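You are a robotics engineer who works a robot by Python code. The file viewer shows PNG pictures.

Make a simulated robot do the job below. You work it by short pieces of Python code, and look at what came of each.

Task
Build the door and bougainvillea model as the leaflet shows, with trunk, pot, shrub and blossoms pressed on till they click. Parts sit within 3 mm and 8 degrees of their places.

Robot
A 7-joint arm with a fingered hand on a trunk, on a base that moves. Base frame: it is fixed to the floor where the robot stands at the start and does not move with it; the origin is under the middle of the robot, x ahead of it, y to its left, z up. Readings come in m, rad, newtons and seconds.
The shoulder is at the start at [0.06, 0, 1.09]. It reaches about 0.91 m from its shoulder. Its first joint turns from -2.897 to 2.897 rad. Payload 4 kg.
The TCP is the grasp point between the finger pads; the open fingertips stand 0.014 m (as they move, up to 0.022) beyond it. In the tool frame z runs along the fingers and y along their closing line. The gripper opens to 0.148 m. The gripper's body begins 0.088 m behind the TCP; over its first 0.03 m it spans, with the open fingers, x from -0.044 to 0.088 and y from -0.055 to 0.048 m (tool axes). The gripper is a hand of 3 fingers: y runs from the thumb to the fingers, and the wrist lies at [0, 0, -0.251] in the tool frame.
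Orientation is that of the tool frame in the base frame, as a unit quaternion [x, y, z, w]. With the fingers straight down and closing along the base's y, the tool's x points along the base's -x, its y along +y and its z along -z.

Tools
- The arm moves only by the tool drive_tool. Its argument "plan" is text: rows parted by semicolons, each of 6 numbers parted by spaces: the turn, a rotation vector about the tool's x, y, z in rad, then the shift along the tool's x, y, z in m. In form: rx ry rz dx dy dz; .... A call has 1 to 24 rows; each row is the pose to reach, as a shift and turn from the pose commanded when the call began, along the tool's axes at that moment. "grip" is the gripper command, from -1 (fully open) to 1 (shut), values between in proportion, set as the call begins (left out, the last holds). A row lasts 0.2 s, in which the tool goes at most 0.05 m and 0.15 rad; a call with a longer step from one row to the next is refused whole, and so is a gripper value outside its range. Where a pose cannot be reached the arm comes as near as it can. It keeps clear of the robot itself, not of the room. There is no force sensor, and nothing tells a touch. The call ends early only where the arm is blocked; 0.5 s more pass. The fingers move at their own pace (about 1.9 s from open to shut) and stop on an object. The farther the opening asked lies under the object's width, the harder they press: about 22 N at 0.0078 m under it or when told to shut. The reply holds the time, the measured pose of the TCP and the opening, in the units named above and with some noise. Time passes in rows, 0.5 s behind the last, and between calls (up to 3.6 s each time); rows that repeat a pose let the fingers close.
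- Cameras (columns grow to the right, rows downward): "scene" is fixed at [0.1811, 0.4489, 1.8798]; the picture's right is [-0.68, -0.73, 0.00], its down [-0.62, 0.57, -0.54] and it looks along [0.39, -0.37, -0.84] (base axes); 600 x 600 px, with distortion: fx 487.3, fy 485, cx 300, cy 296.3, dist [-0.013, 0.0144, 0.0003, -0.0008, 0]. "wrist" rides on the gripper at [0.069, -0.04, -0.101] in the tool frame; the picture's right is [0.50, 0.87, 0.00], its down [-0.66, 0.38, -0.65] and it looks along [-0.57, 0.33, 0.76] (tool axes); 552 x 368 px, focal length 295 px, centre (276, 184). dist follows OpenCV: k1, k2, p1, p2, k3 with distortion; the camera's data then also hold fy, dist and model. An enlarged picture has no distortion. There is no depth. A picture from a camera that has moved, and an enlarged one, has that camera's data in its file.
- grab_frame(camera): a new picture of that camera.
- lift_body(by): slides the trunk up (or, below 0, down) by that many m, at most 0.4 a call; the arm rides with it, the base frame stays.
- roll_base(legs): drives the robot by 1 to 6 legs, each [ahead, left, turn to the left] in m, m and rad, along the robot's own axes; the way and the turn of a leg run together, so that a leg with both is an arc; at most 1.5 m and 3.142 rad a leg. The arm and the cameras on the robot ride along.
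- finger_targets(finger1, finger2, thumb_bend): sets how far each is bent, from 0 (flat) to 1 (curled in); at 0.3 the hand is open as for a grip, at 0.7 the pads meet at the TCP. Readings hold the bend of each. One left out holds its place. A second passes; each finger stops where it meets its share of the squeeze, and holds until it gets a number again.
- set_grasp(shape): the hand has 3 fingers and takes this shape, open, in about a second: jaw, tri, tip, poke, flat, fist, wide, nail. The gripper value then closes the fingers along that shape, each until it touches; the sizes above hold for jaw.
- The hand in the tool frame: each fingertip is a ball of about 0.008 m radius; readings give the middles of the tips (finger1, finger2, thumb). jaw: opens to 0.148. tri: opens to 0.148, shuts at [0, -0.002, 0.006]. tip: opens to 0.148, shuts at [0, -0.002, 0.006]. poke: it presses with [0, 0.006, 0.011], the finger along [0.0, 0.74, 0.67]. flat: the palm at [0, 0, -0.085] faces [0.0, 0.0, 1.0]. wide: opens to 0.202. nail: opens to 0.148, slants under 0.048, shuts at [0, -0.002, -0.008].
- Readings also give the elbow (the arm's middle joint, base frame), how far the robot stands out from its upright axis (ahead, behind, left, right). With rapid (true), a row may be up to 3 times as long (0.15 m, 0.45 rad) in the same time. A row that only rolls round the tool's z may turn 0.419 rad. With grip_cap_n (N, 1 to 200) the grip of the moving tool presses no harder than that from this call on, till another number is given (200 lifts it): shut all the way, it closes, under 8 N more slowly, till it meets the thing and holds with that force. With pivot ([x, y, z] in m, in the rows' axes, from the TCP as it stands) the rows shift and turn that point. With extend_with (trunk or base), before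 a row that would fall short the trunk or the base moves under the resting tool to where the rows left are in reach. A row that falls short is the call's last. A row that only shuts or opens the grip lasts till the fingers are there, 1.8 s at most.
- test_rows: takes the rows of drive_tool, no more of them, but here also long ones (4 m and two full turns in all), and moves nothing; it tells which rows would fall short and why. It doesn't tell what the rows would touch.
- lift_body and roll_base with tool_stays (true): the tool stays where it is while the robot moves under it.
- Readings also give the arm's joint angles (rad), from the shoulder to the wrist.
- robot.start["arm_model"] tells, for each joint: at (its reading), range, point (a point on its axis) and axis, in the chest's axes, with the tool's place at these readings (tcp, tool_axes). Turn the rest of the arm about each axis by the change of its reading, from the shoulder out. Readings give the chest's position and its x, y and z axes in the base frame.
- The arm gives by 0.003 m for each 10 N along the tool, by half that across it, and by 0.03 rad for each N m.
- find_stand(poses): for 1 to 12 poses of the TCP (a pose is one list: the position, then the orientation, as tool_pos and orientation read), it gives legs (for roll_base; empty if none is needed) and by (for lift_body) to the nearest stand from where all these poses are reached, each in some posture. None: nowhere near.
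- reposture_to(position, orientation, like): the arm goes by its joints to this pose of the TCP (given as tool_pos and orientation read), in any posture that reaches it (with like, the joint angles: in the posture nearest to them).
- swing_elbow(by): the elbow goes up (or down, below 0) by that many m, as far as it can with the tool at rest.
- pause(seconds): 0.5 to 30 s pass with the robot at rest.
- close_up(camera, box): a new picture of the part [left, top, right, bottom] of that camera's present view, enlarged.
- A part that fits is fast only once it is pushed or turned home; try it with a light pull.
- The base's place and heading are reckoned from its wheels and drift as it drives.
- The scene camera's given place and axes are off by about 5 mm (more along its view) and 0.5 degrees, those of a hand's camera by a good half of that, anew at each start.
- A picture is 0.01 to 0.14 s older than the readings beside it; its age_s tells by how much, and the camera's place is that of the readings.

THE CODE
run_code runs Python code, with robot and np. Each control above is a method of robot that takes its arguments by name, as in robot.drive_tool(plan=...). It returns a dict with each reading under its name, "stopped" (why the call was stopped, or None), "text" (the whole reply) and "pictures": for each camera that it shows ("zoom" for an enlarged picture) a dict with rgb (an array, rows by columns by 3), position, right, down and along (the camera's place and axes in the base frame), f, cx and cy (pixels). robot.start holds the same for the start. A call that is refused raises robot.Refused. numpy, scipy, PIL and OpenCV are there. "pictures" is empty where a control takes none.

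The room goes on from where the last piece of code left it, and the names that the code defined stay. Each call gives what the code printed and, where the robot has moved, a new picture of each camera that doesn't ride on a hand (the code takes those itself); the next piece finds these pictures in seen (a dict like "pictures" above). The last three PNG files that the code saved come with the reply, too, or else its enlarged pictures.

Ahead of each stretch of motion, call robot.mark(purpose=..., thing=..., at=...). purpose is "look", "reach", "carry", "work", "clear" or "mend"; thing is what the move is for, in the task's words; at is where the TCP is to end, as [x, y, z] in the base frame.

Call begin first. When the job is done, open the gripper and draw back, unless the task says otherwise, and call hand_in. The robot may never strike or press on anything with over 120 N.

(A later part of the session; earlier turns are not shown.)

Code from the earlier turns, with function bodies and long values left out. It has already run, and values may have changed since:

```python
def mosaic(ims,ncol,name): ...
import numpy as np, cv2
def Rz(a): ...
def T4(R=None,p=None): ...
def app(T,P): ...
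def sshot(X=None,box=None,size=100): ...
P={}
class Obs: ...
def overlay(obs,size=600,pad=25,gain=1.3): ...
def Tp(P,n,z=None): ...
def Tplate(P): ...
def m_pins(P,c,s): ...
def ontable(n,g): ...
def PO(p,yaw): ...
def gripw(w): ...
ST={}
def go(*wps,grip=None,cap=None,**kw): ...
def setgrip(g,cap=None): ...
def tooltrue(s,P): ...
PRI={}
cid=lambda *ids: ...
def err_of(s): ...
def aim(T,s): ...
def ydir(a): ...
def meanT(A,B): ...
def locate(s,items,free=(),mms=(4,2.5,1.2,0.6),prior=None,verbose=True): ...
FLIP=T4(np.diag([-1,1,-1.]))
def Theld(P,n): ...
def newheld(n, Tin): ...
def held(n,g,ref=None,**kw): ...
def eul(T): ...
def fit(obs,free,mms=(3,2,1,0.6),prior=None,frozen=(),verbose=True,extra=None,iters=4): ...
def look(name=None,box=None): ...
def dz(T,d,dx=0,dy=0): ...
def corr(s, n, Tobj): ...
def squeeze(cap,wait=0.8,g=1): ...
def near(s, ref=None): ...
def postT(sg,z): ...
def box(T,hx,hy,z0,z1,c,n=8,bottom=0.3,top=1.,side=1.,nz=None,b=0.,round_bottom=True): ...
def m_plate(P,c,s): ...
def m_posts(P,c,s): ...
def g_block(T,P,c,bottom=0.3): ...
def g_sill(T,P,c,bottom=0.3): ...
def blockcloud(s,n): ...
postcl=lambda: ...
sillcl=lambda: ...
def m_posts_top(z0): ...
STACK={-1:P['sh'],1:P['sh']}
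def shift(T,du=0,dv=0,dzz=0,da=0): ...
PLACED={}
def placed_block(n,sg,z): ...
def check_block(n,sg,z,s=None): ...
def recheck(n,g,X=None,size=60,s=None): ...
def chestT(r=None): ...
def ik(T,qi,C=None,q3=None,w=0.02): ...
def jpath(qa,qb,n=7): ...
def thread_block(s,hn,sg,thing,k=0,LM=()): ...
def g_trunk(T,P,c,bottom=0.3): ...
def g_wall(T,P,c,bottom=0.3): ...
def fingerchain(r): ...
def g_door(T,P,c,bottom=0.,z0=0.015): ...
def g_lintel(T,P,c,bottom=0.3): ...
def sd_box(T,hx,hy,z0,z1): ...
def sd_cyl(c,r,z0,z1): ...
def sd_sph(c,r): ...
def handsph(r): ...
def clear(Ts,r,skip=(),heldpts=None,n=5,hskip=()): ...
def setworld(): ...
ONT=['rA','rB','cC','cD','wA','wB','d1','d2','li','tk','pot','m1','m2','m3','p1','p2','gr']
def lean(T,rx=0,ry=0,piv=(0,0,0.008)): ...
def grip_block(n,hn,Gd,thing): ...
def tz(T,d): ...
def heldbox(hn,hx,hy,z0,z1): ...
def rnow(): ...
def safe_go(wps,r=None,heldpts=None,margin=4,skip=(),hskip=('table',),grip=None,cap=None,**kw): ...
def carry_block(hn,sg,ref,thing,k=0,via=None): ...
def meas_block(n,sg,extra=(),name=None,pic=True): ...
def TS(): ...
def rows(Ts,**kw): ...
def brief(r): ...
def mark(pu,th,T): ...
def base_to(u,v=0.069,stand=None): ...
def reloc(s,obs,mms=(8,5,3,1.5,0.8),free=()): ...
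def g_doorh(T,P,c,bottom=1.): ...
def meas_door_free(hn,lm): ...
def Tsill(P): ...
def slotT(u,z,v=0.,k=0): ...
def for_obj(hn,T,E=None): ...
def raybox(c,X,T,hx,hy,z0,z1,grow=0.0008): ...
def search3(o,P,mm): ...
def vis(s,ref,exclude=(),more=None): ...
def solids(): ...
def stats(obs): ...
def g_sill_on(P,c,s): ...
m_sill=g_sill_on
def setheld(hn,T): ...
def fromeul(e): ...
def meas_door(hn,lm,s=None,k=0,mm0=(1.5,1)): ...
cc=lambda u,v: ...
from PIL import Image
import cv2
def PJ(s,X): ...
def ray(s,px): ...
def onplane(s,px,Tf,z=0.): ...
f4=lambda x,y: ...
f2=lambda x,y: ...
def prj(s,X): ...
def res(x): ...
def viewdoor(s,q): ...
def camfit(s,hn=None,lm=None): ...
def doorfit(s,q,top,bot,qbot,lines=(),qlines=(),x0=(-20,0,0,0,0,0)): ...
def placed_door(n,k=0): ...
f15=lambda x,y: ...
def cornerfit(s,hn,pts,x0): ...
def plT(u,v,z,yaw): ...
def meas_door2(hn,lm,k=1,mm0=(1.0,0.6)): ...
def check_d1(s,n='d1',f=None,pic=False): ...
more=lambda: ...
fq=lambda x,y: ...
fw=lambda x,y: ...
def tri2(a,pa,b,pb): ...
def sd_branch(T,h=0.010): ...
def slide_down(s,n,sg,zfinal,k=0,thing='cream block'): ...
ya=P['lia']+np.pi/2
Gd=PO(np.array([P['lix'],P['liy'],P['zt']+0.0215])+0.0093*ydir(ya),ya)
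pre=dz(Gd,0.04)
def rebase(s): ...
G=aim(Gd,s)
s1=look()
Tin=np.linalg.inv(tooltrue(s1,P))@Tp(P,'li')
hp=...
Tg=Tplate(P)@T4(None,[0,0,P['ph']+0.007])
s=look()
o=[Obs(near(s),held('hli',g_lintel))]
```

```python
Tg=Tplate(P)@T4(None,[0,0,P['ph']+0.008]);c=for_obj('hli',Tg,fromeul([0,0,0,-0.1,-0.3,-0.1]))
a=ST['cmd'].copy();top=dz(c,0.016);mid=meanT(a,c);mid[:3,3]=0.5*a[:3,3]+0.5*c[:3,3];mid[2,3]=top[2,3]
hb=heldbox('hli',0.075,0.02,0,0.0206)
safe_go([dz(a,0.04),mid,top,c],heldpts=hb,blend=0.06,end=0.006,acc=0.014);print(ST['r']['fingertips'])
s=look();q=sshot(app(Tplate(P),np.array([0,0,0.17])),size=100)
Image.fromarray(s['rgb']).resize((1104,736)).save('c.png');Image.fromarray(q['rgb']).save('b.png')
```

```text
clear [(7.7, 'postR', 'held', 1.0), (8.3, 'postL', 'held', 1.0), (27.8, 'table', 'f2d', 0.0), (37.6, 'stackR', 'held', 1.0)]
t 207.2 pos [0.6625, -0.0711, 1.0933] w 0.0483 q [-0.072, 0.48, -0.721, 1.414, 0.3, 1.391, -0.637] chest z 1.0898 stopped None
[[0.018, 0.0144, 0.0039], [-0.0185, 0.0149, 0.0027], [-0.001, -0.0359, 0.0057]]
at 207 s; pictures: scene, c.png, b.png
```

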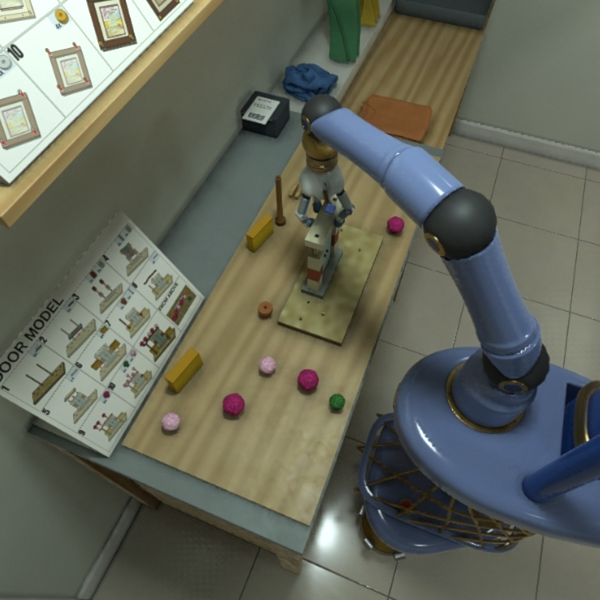

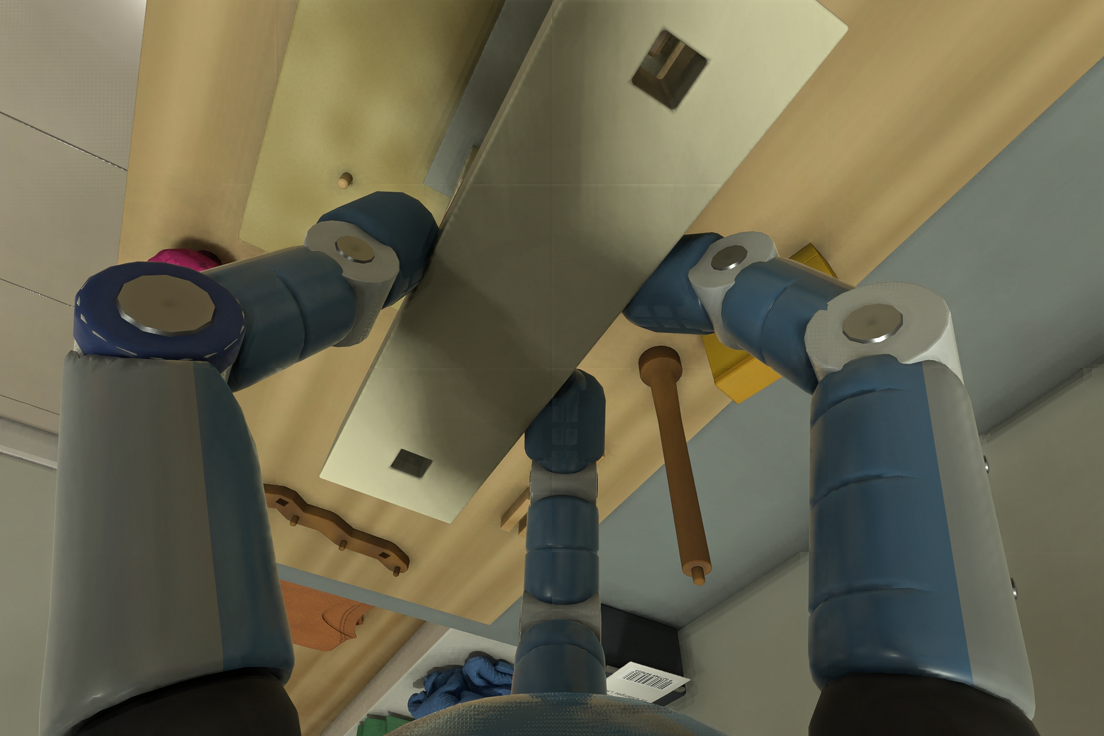

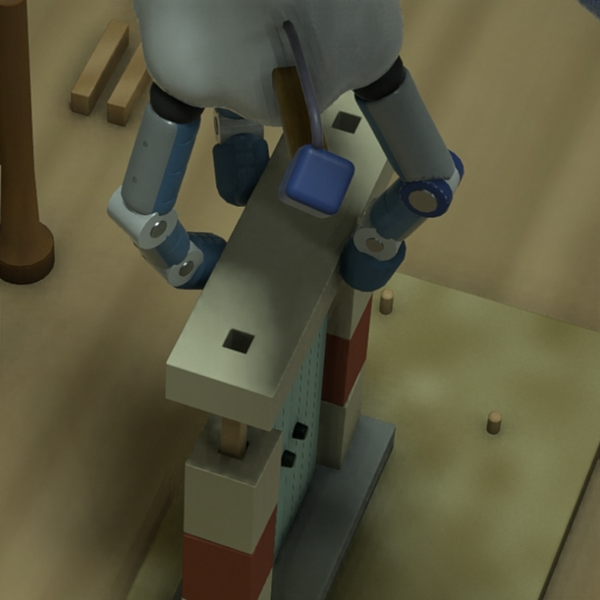

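```python
def landmarks(s,more,lm,posts=True):
    ol=[Obs(vis(s,s,('plate',),more),m_plate),Obs(vis(s,s,(),more),m_pins),Obs(vis(s,s,('sill',),more),m_sill)]
    if posts: ol.append(Obs(vis(s,s,('postL','postR'),more),m_posts_top((STACK[-1],STACK[1]))))
    for n in lm:
        if isinstance(n,str): ol.append(Obs(vis(s,s,(n,),more),PLACED[n][1]))
        else: ol.append(Obs(vis(s,s,(),more),n))
    return ol
def meas_held(hn,g,dims,Tref,lm,size=100,s=None,big=False,mm0=(2,1,0.6),Xq=None,posts=True,sig=(0.001,0.02),kw={},pic=True):
    hp=['%s_%d'%(hn,i) for i in range(6)];s=s or look()
    q=sshot(app(tooltrue(s,P)@Theld(P,hn),np.array([0,0,dims[3]/2])) if Xq is None else Xq,size=size);s['q']=q
    more=lambda:{'held':(tooltrue(s,P)@Theld(P,hn),*dims)}
    ol=landmarks(s,more,lm,posts)
    oh=Obs(vis(s,s),held(hn,g,**kw));oq=Obs(vis(q,s),held(hn,g,ref=s,**kw))
    pr=dict(PRI);pr.update({n:(P[n],sig[0] if i<3 else sig[1]) for i,n in enumerate(hp)})
    fit(ol,cid(s['id']),mms=(6,4,2.5,1.5,0.8) if big else (3,1.5,0.8),prior=PRI,verbose=False)
    fit([oh],hp,mms=mm0,verbose=False,prior=pr);a=eul(np.linalg.inv(Tref)@tooltrue(s,P)@Theld(P,hn))
    fit(ol+[oh,oq],hp+cid(s['id']),mms=(1.3,0.8,0.5),prior=pr,verbose=False)
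    s['off']=np.linalg.inv(Tref)@tooltrue(s,P)@Theld(P,hn)
    print('wrist',a,'both',eul(s['off']),'\n  in hand',eul(Theld(P,hn)@FLIP),'err',eul(err_of(s)),stats(ol+[oh,oq]))
    if pic: mosaic([overlay([oh]+ol,size=800),overlay([oq],size=800)],2,'m.png')
    return s
LM=[ontable('tk',g_trunk),ontable('wA',g_wall)]
Ttop=Tplate(P)@T4(None,[0,0,P['ph']]);DL=(0.075,0.02,0,0.0206)
s=meas_held('hli',g_lintel,DL,Ttop,LM,s=s,big=True,mm0=(3,2,1,0.6))
def holeview(s,hn,sg=-1,h=0.0206,name='a.png',R=130):
    T=tooltrue(s,P)@Theld(P,hn);c,_=prj(s,app(T,np.array([sg*P['pd'],0,h/2])));x0,y0=int(c[0]-R),max(int(c[1]-R),0);k=3
    im=cv2.resize(np.clip((s['rgb'][y0:y0+2*R,x0:x0+2*R]/170.)**0.6*255,0,255).astype(np.uint8),None,fx=k,fy=k,interpolation=cv2.INTER_CUBIC)
    sq=np.array([[-1,-1,0],[1,-1,0],[1,1,0],[-1,1,0]])
    for X,col in ((app(postT(sg,P['ph']),sq*0.004),(255,0,0)),(app(T,sq*0.0045+[sg*P['pd'],0,0]),(0,255,0))):
        p,_=prj(s,X)
        for a in p: cv2.circle(im,(int((a[0]-x0+0.5)*k),int((a[1]-y0+0.5)*k)),3,col,-1)
    Image.fromarray(im).save(name)
holeview(s,'hli')
```

```text
wrist [-0.03 -0.06 10.44  0.42  0.08 -0.2 ] both [ 0.19 -0.18 10.51  0.44  0.13 -0.15] 
  in hand [  0.37 -10.15  22.4   -2.12   0.03   0.32] err [-0.29 -0.34 -2.65 -0.21 -0.34  0.21] [(0.05, 9), (0.3, 10), (0.1, 20), (0.04, 53), (0.26, 27), (0.02, 85), (0.09, 78)]
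at 207 s; pictures: m.png, a.png
```

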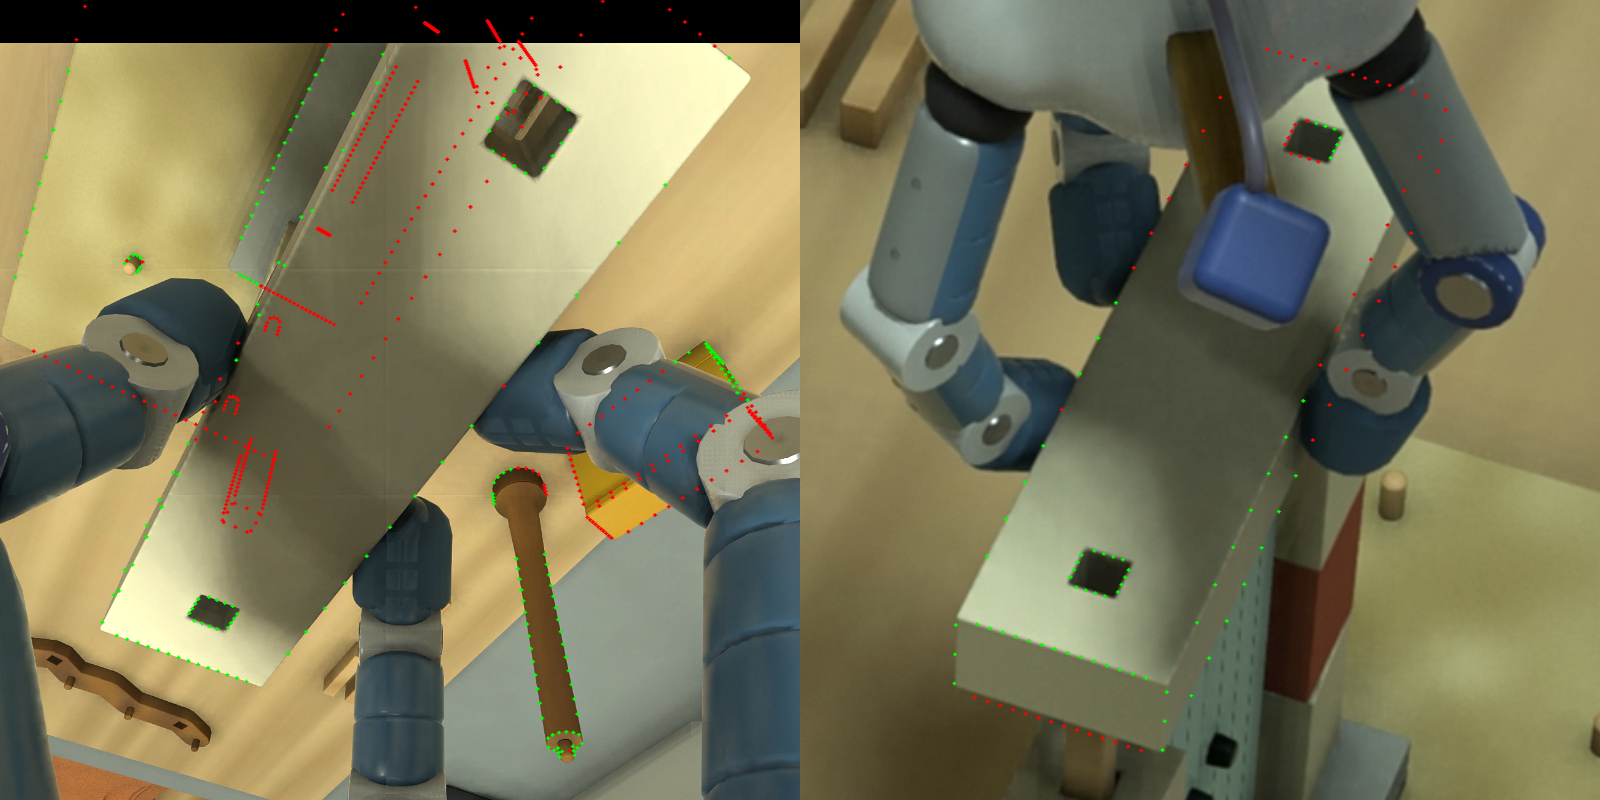

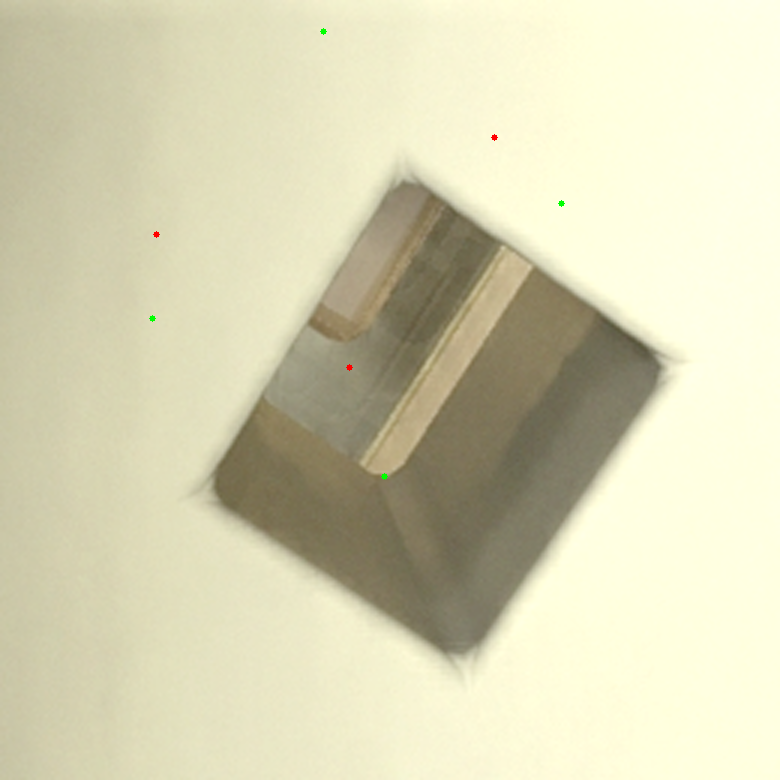

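```python
c=corr(s,'hli',Ttop@T4(None,[0,0,0.002]));mark('work','lintel',dz(c,-0.032));rows([meanT(ST['cmd'],c),c])
s=meas_held('hli',g_lintel,DL,Ttop,LM,mm0=(1.5,0.8,0.5),sig=(0.0005,0.008));holeview(s,'hli')
```

```text
t 207.9 pos [0.6614, -0.07, 1.0847] w 0.0483 q [-0.075, 0.487, -0.717, 1.431, 0.297, 1.37, -0.641] chest z 1.0899 stopped None
wrist [-0.62 -0.34  1.61 -0.03 -0.09  0.23] both [-0.7  -0.37  1.53 -0.   -0.16  0.21] 
  in hand [  0.35 -10.16  22.48  -2.12  -0.02   0.26] err [ 0.5  -0.68 -2.24 -0.21 -0.45  0.07] [(0.03, 9), (0.35, 10), (0.09, 21), (0.05, 55), (0.21, 22), (0.02, 85), (0.11, 78)]
at 208 s; pictures: scene, m.png, a.png
```

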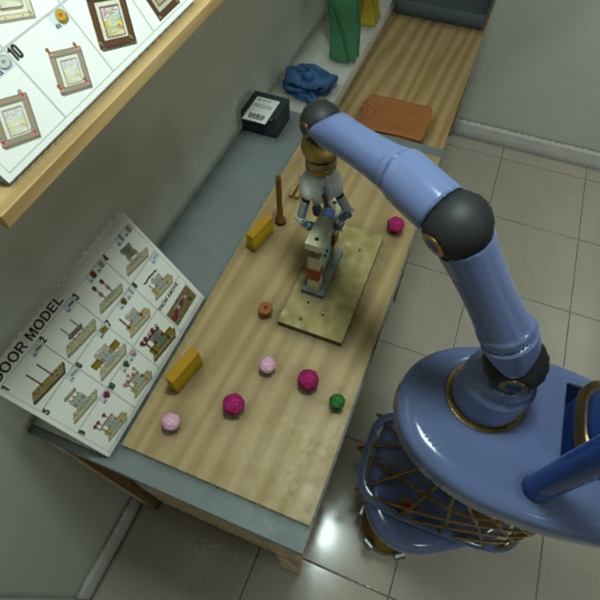

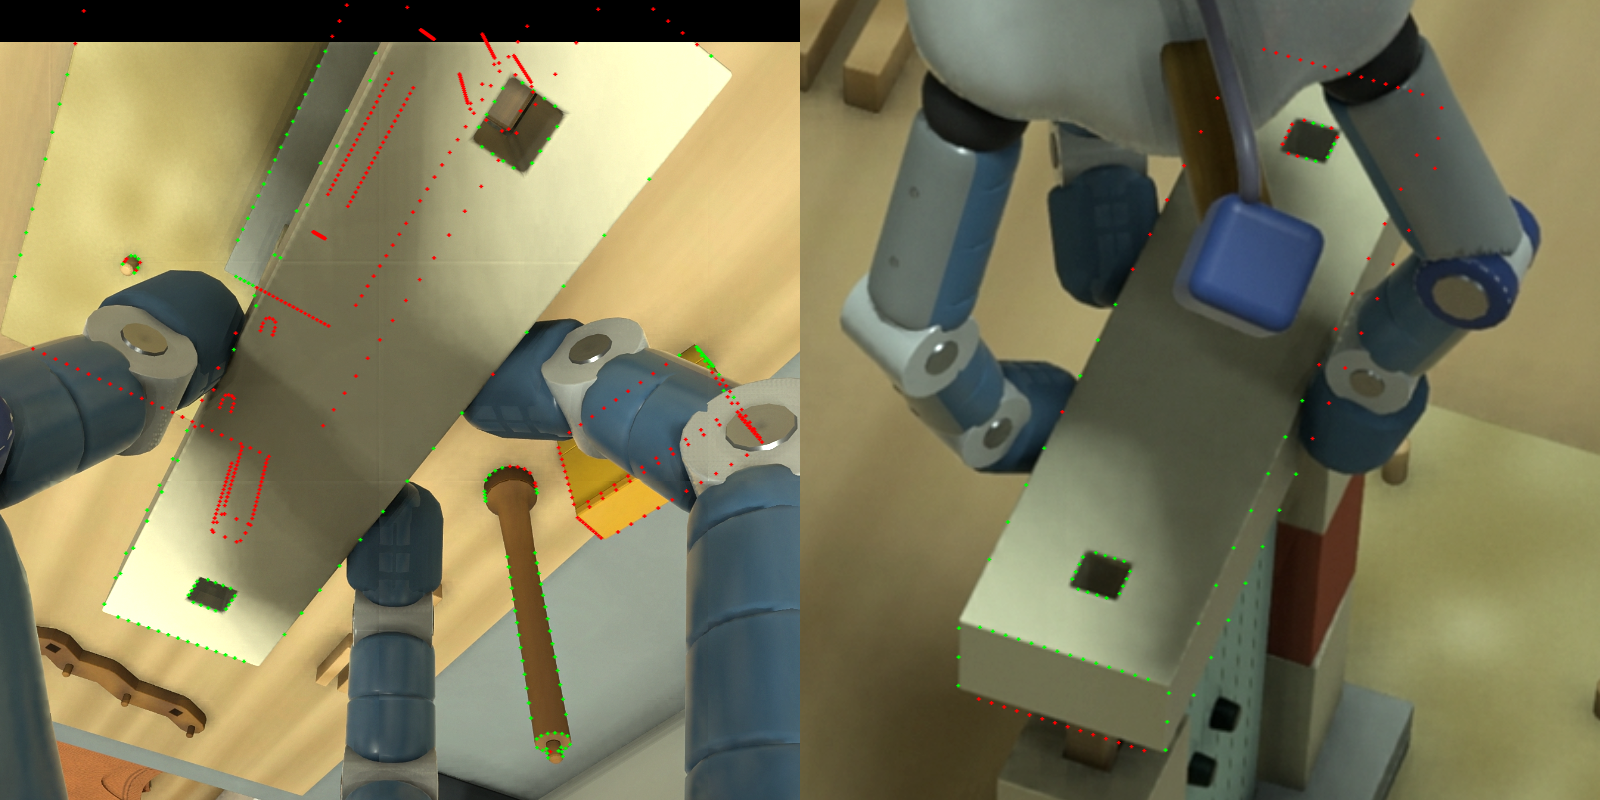

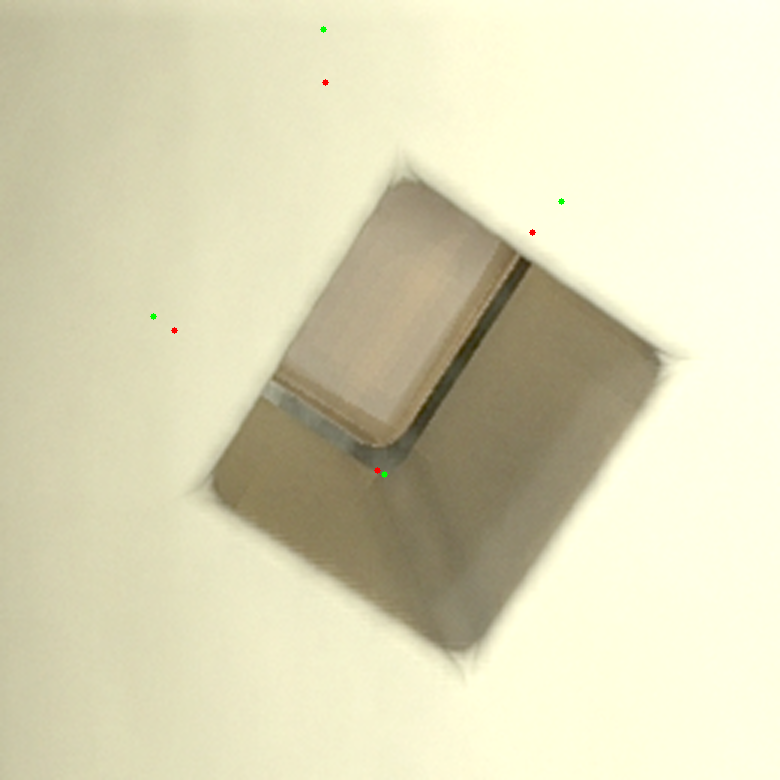

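```python
def nudge(du=0,dv=0,dzz=0,da=0,piv=None):
    T=ST['cmd'].copy();Tl=Tplate(P);d=Tl[:3,:3]@np.array([du,dv,dzz])/1000.
    if da:
        p=T[:3,3].copy() if piv is None else piv;R=Rz(np.radians(da));R=R[:3,:3];T[:3,:3]=R@T[:3,:3];T[:3,3]=p+R@(T[:3,3]-p)
    T[:3,3]+=d;return T
rows([nudge(0.35,0.45,-0.8,-0.18)])
s=meas_held('hli',g_lintel,DL,Ttop,LM,mm0=(1.0,0.5),sig=(0.0005,0.008));holeview(s,'hli')
```

```text
t 208.5 pos [0.6635, -0.0696, 1.0826] w 0.0473 q [-0.07, 0.494, -0.716, 1.424, 0.3, 1.372, -0.642] chest z 1.0898 stopped None
wrist [ 0.21  1.63  0.34 -0.32  0.52  0.14] both [ 0.34  1.26  0.27 -0.25  0.54  0.22] 
  in hand [  0.52 -10.01  22.58  -1.77   0.71   0.31] err [-0.34  0.33 -1.96 -0.31 -0.49 -0.19] [(0.07, 9), (0.33, 10), (0.16, 20), (0.05, 57), (0.28, 32), (0.02, 87), (0.12, 79)]
at 209 s; pictures: scene, m.png, a.png
```

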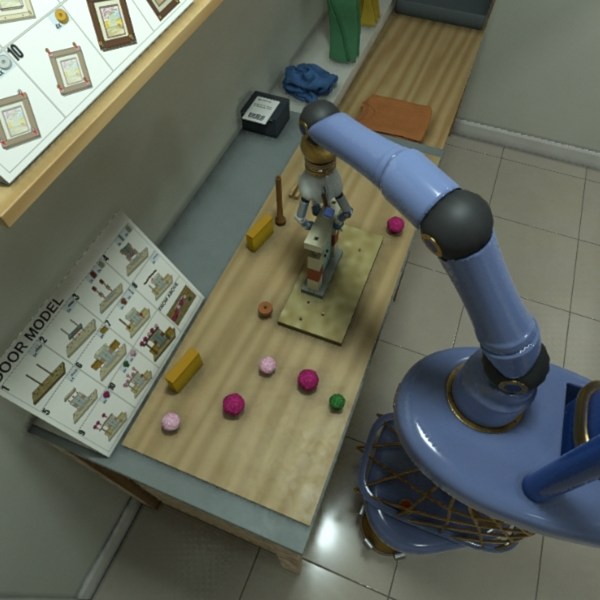

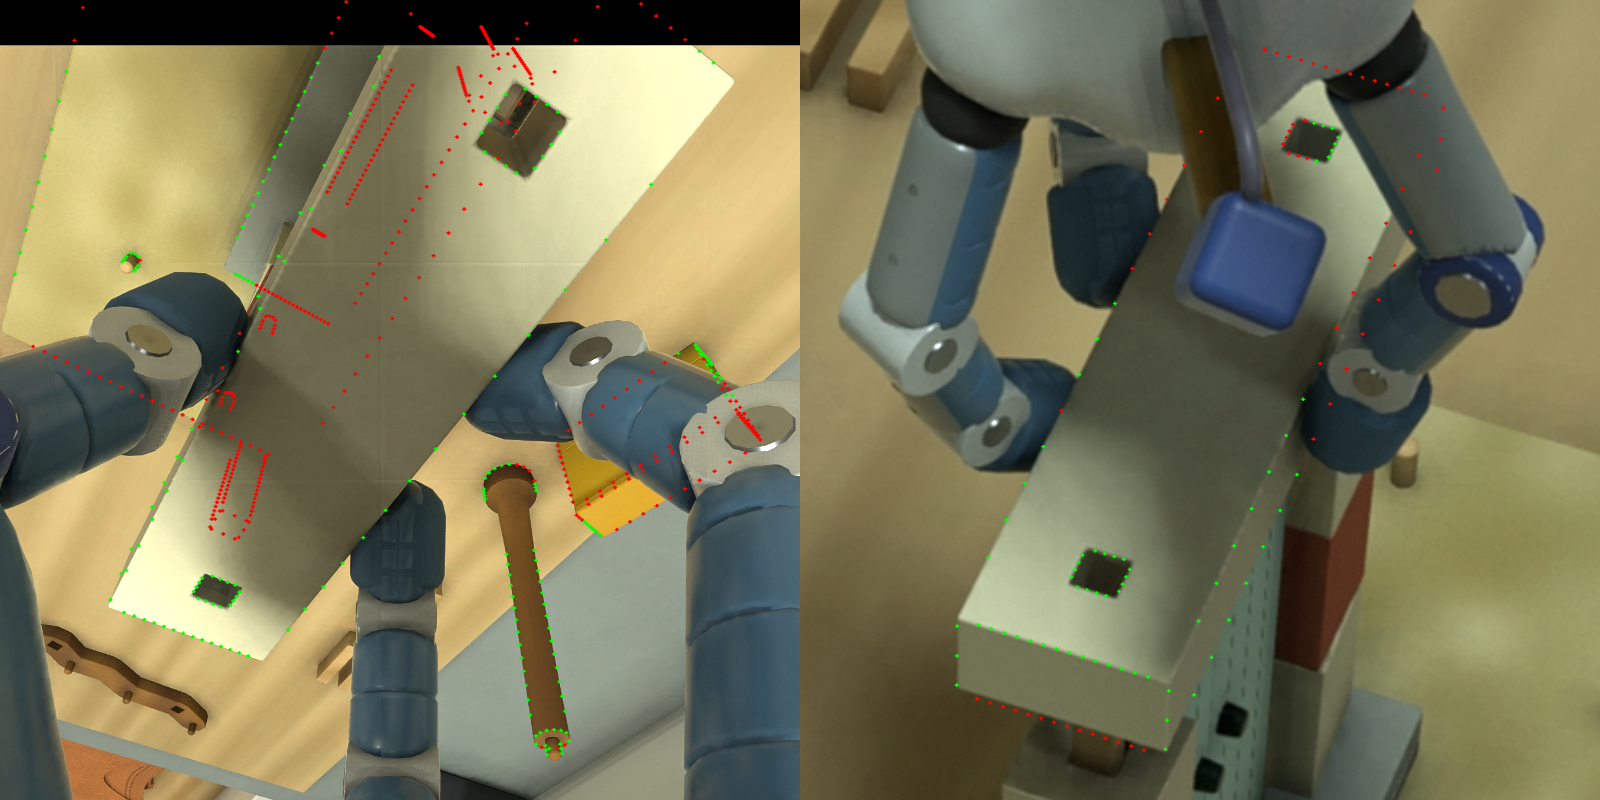

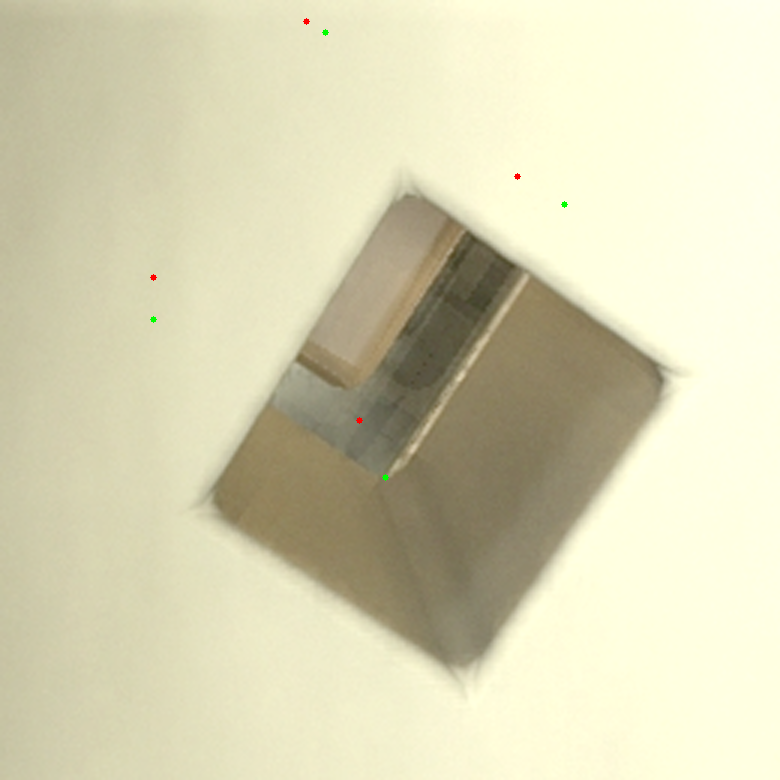

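```python
rows([nudge(-0.55,-0.9,0.1,0)])
s=meas_held('hli',g_lintel,DL,Ttop,LM,mm0=(1.5,1.0,0.5),sig=(0.0005,0.01));holeview(s,'hli');print(ST['r']['fingertips'])
```

```text
t 209.1 pos [0.6608, -0.0709, 1.0853] w 0.0473 q [-0.075, 0.487, -0.716, 1.433, 0.297, 1.368, -0.641] chest z 1.0898 stopped None
wrist [-0.77 -0.16  0.55 -0.36  0.55  0.13] both [-0.7  -0.17  0.56 -0.35  0.56  0.15] 
  in hand [ 0.51 -9.99 22.62 -1.74  0.69  0.32] err [ 0.13 -0.2  -2.15 -0.24 -0.45 -0.12] [(0.03, 9), (0.33, 10), (0.09, 21), (0.05, 59), (0.21, 31), (0.02, 87), (0.1, 78)]
[[0.0178, 0.0149, 0.0033], [-0.0195, 0.0154, 0.0042], [-0.001, -0.0359, 0.0057]]
at 209 s; pictures: scene, m.png, a.png
```

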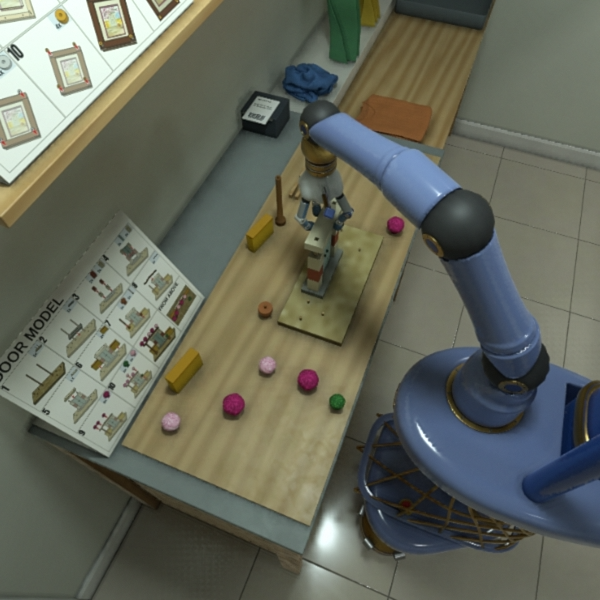

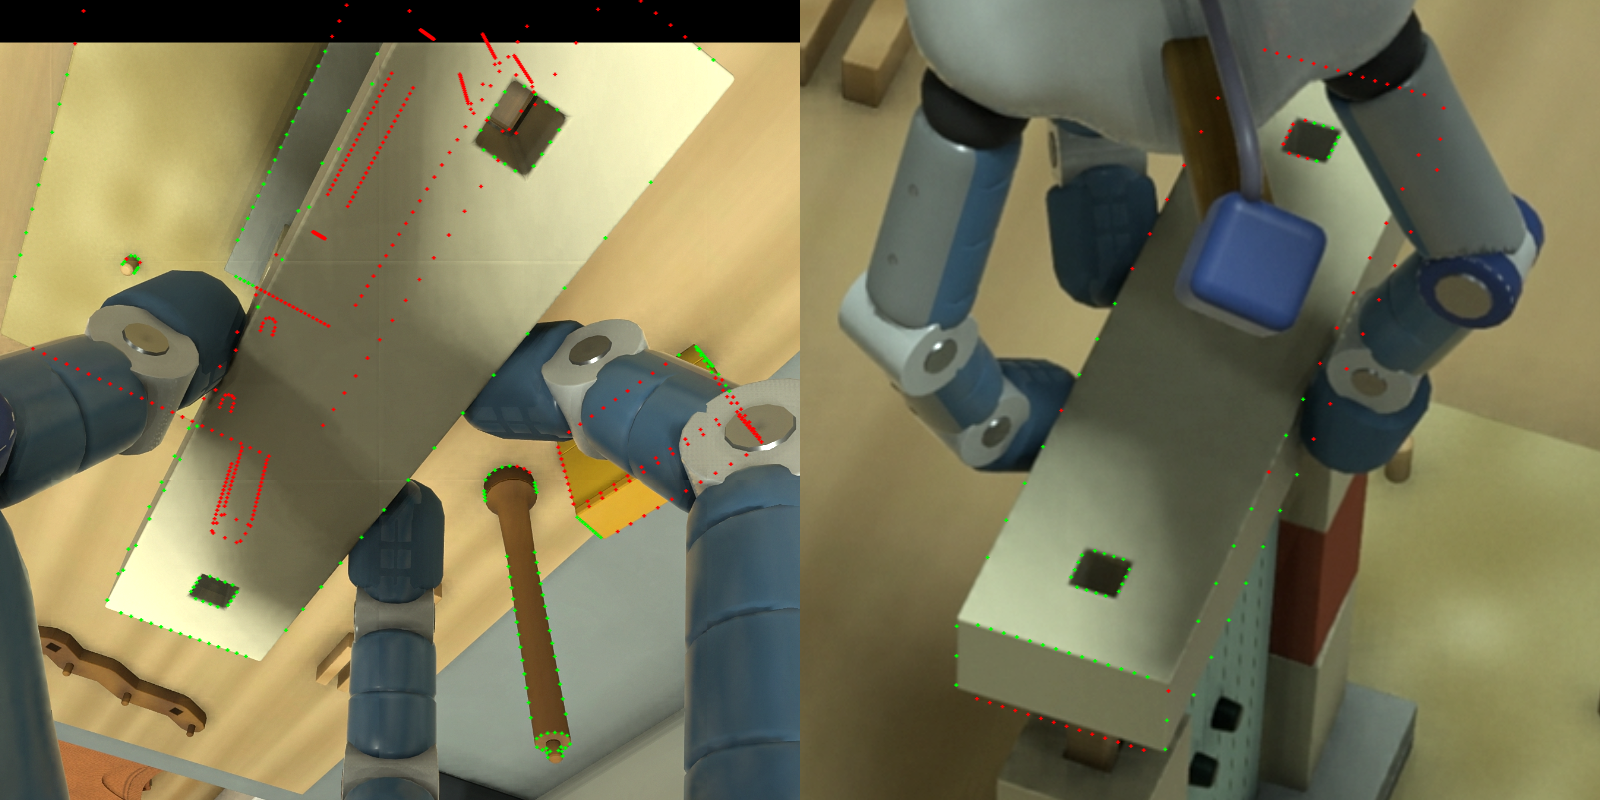

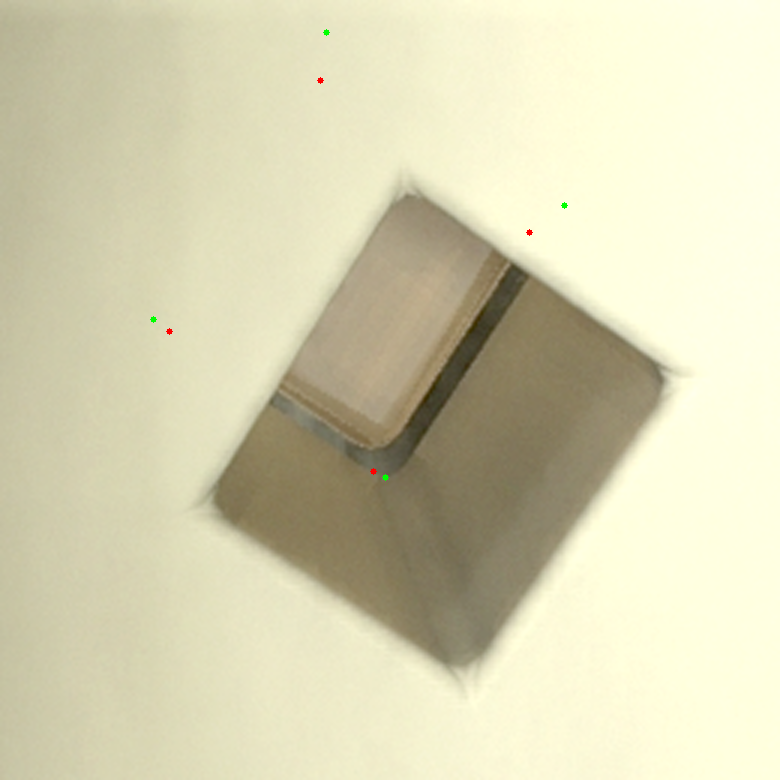

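```python
rows([nudge(0.05,0.05,-1.2),nudge(0.05,0.05,-3.2)])
s=meas_held('hli',g_lintel,DL,Ttop,LM,mm0=(2,1.0,0.5),sig=(0.001,0.02));holeview(s,'hli');print(ST['r']['fingertips'])
```

```text
t 209.9 pos [0.6611, -0.0697, 1.0804] w 0.0473 q [-0.073, 0.489, -0.714, 1.44, 0.298, 1.36, -0.642] chest z 1.0898 stopped None
wrist [-0.84  0.1  -2.81 -0.33  0.51  0.13] both [-0.69  0.04 -2.74 -0.32  0.54  0.16] 
  in hand [ 0.51 -9.99 22.62 -1.75  0.67  0.32] err [ 0.17 -0.04 -2.05 -0.26 -0.45 -0.14] [(0.05, 9), (0.36, 10), (0.1, 21), (0.05, 59), (0.24, 30), (0.01, 87), (0.09, 80)]
[[0.0178, 0.0149, 0.0033], [-0.0195, 0.0154, 0.0042], [-0.001, -0.0359, 0.0057]]
at 210 s; pictures: scene, m.png, a.png
```

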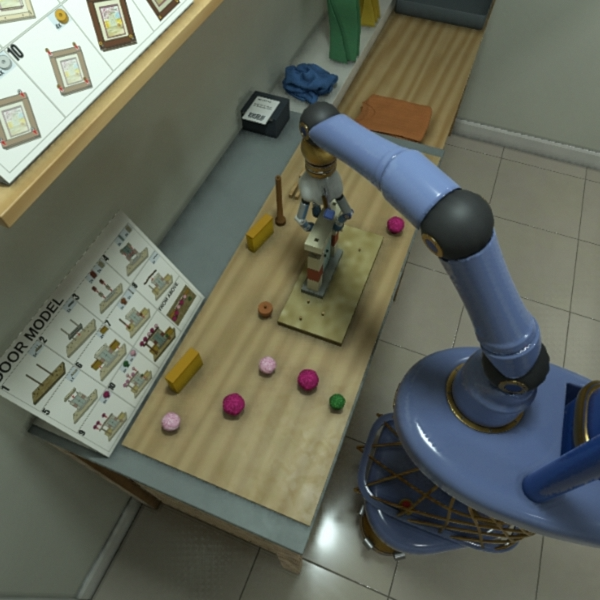

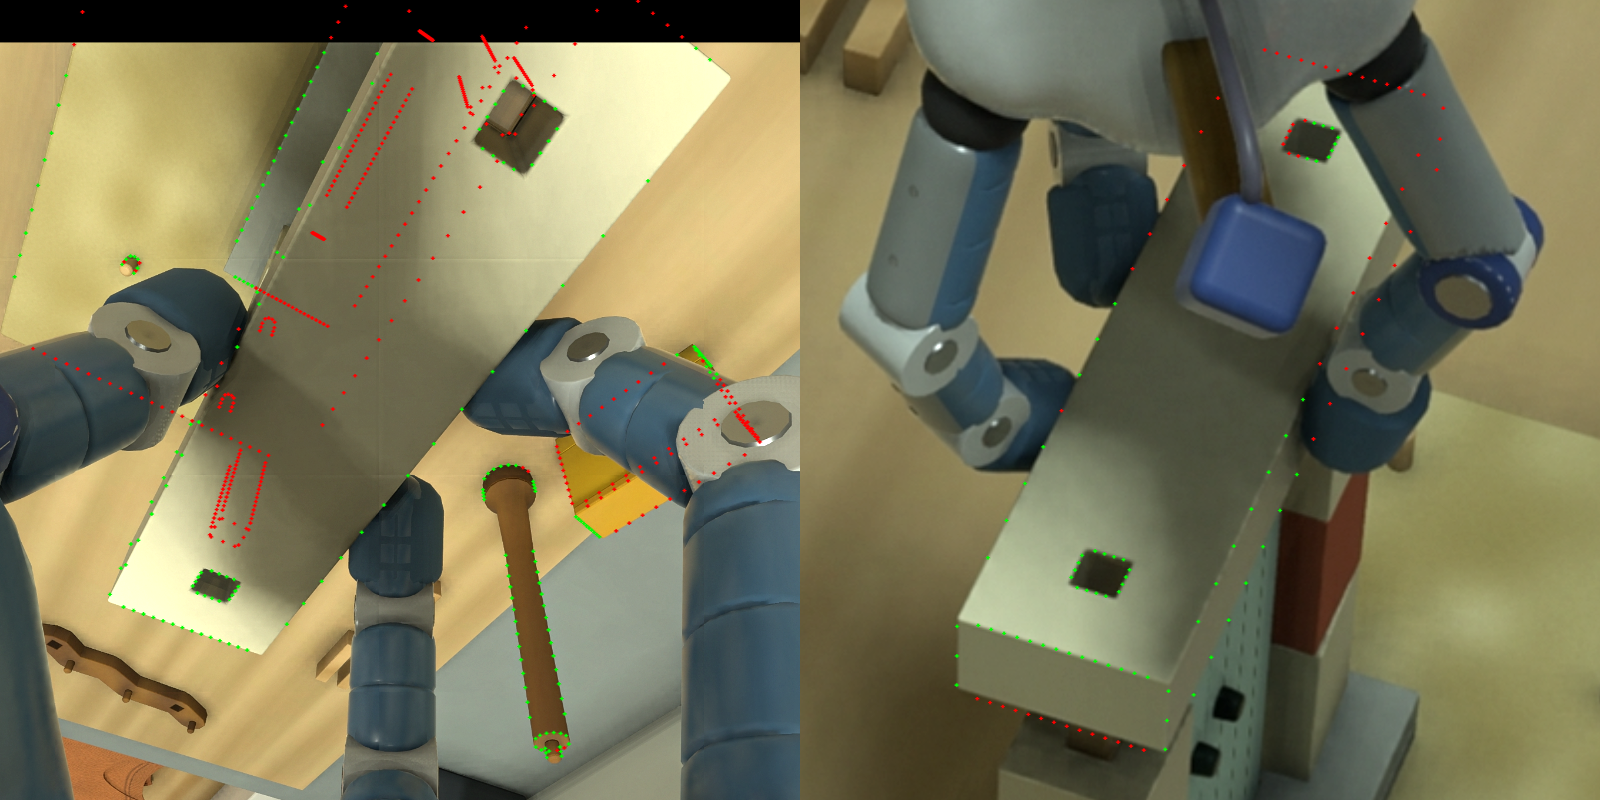

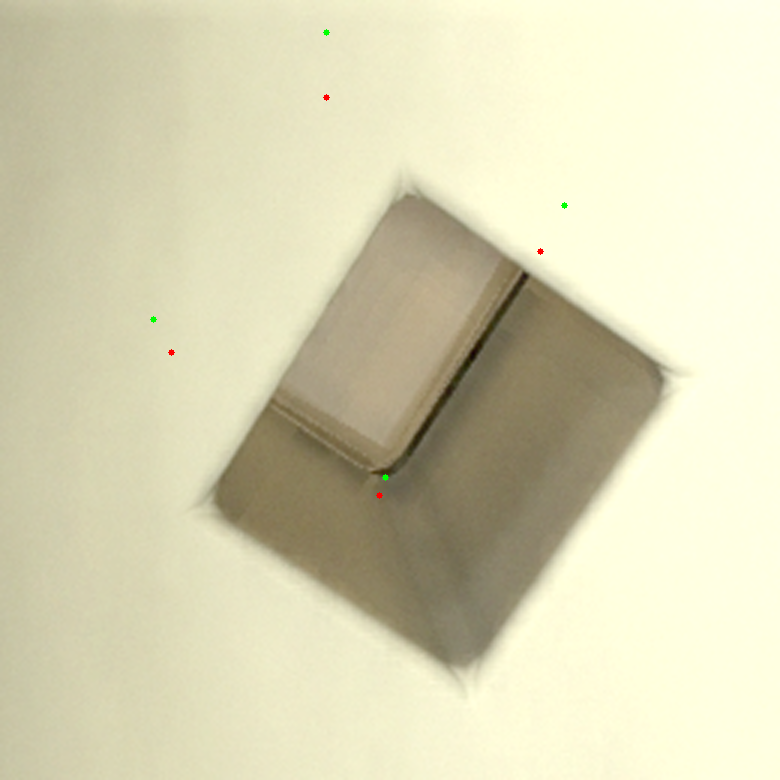

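```python
c1=corr(s,'hli',Ttop@fromeul([-0.6,0,-10,0,0,0.05]));c=corr(s,'hli',Ttop@fromeul([-0.6,0,-(P['ph']-STACK[1])*1000+0.7,0,0,0.05]))
print(clear([c@err_of(s)],rnow()))
mark('carry','lintel',c);go(c1,c,vmax=0.012,acc=0.006,end=0.003)
s=meas_held('hli',g_lintel,DL,Tplate(P),LM,mm0=(2,1.0,0.5),sig=(0.001,0.02))
if abs(s['off'][2,3]-STACK[1])<0.0025:
    mark('clear','lintel',dz(ST['cmd'],0.05));setgrip(gripw(0.075))
    s=look();q=sshot(app(Tplate(P),np.array([0,0,0.12])),size=100);Image.fromarray(s['rgb']).resize((1104,736)).save('c.png');Image.fromarray(q['rgb']).save('b.png')
```

```text
[(14.2, 'door1', 'f1d', np.float64(0.0)), (15.4, 'door2', 'f2d', np.float64(0.0)), (15.4, 'stackL', 'f1d', np.float64(0.0)), (15.6, 'stackR', 'f2d', np.float64(0.0)), (19.6, 'postL', 'f1m', np.float64(0.0))]
t 211.0 pos [0.6621, -0.0697, 1.0541] w 0.0476 q [-0.079, 0.503, -0.703, 1.503, 0.304, 1.278, -0.646] chest z 1.0899 stopped None
wrist [  0.03   0.25 145.42  -0.    -0.49   0.04] both [  0.03   0.27 145.49   0.01  -0.51   0.03] 
  in hand [  0.36 -10.08  22.63  -1.9    0.15   0.5 ] err [-0.29  0.37 -1.94 -0.13 -0.44 -0.29] [(0.15, 11), (0.23, 6), (0.11, 16), (0.06, 56), (0.06, 62), (0.07, 29), (0.03, 68), (0.16, 67)]
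t 212.5 pos [0.6622, -0.0696, 1.0539] w 0.0753 q [-0.079, 0.503, -0.703, 1.503, 0.305, 1.278, -0.648] chest z 1.0899 stopped None
[[0.0388, 0.0232, 0.006], [-0.0389, 0.0215, 0.0061], [0.0002, -0.0462, 0.0062]] [0.5, 0.5, 0.49]
at 213 s; pictures: scene, m.png, c.png, b.png
```

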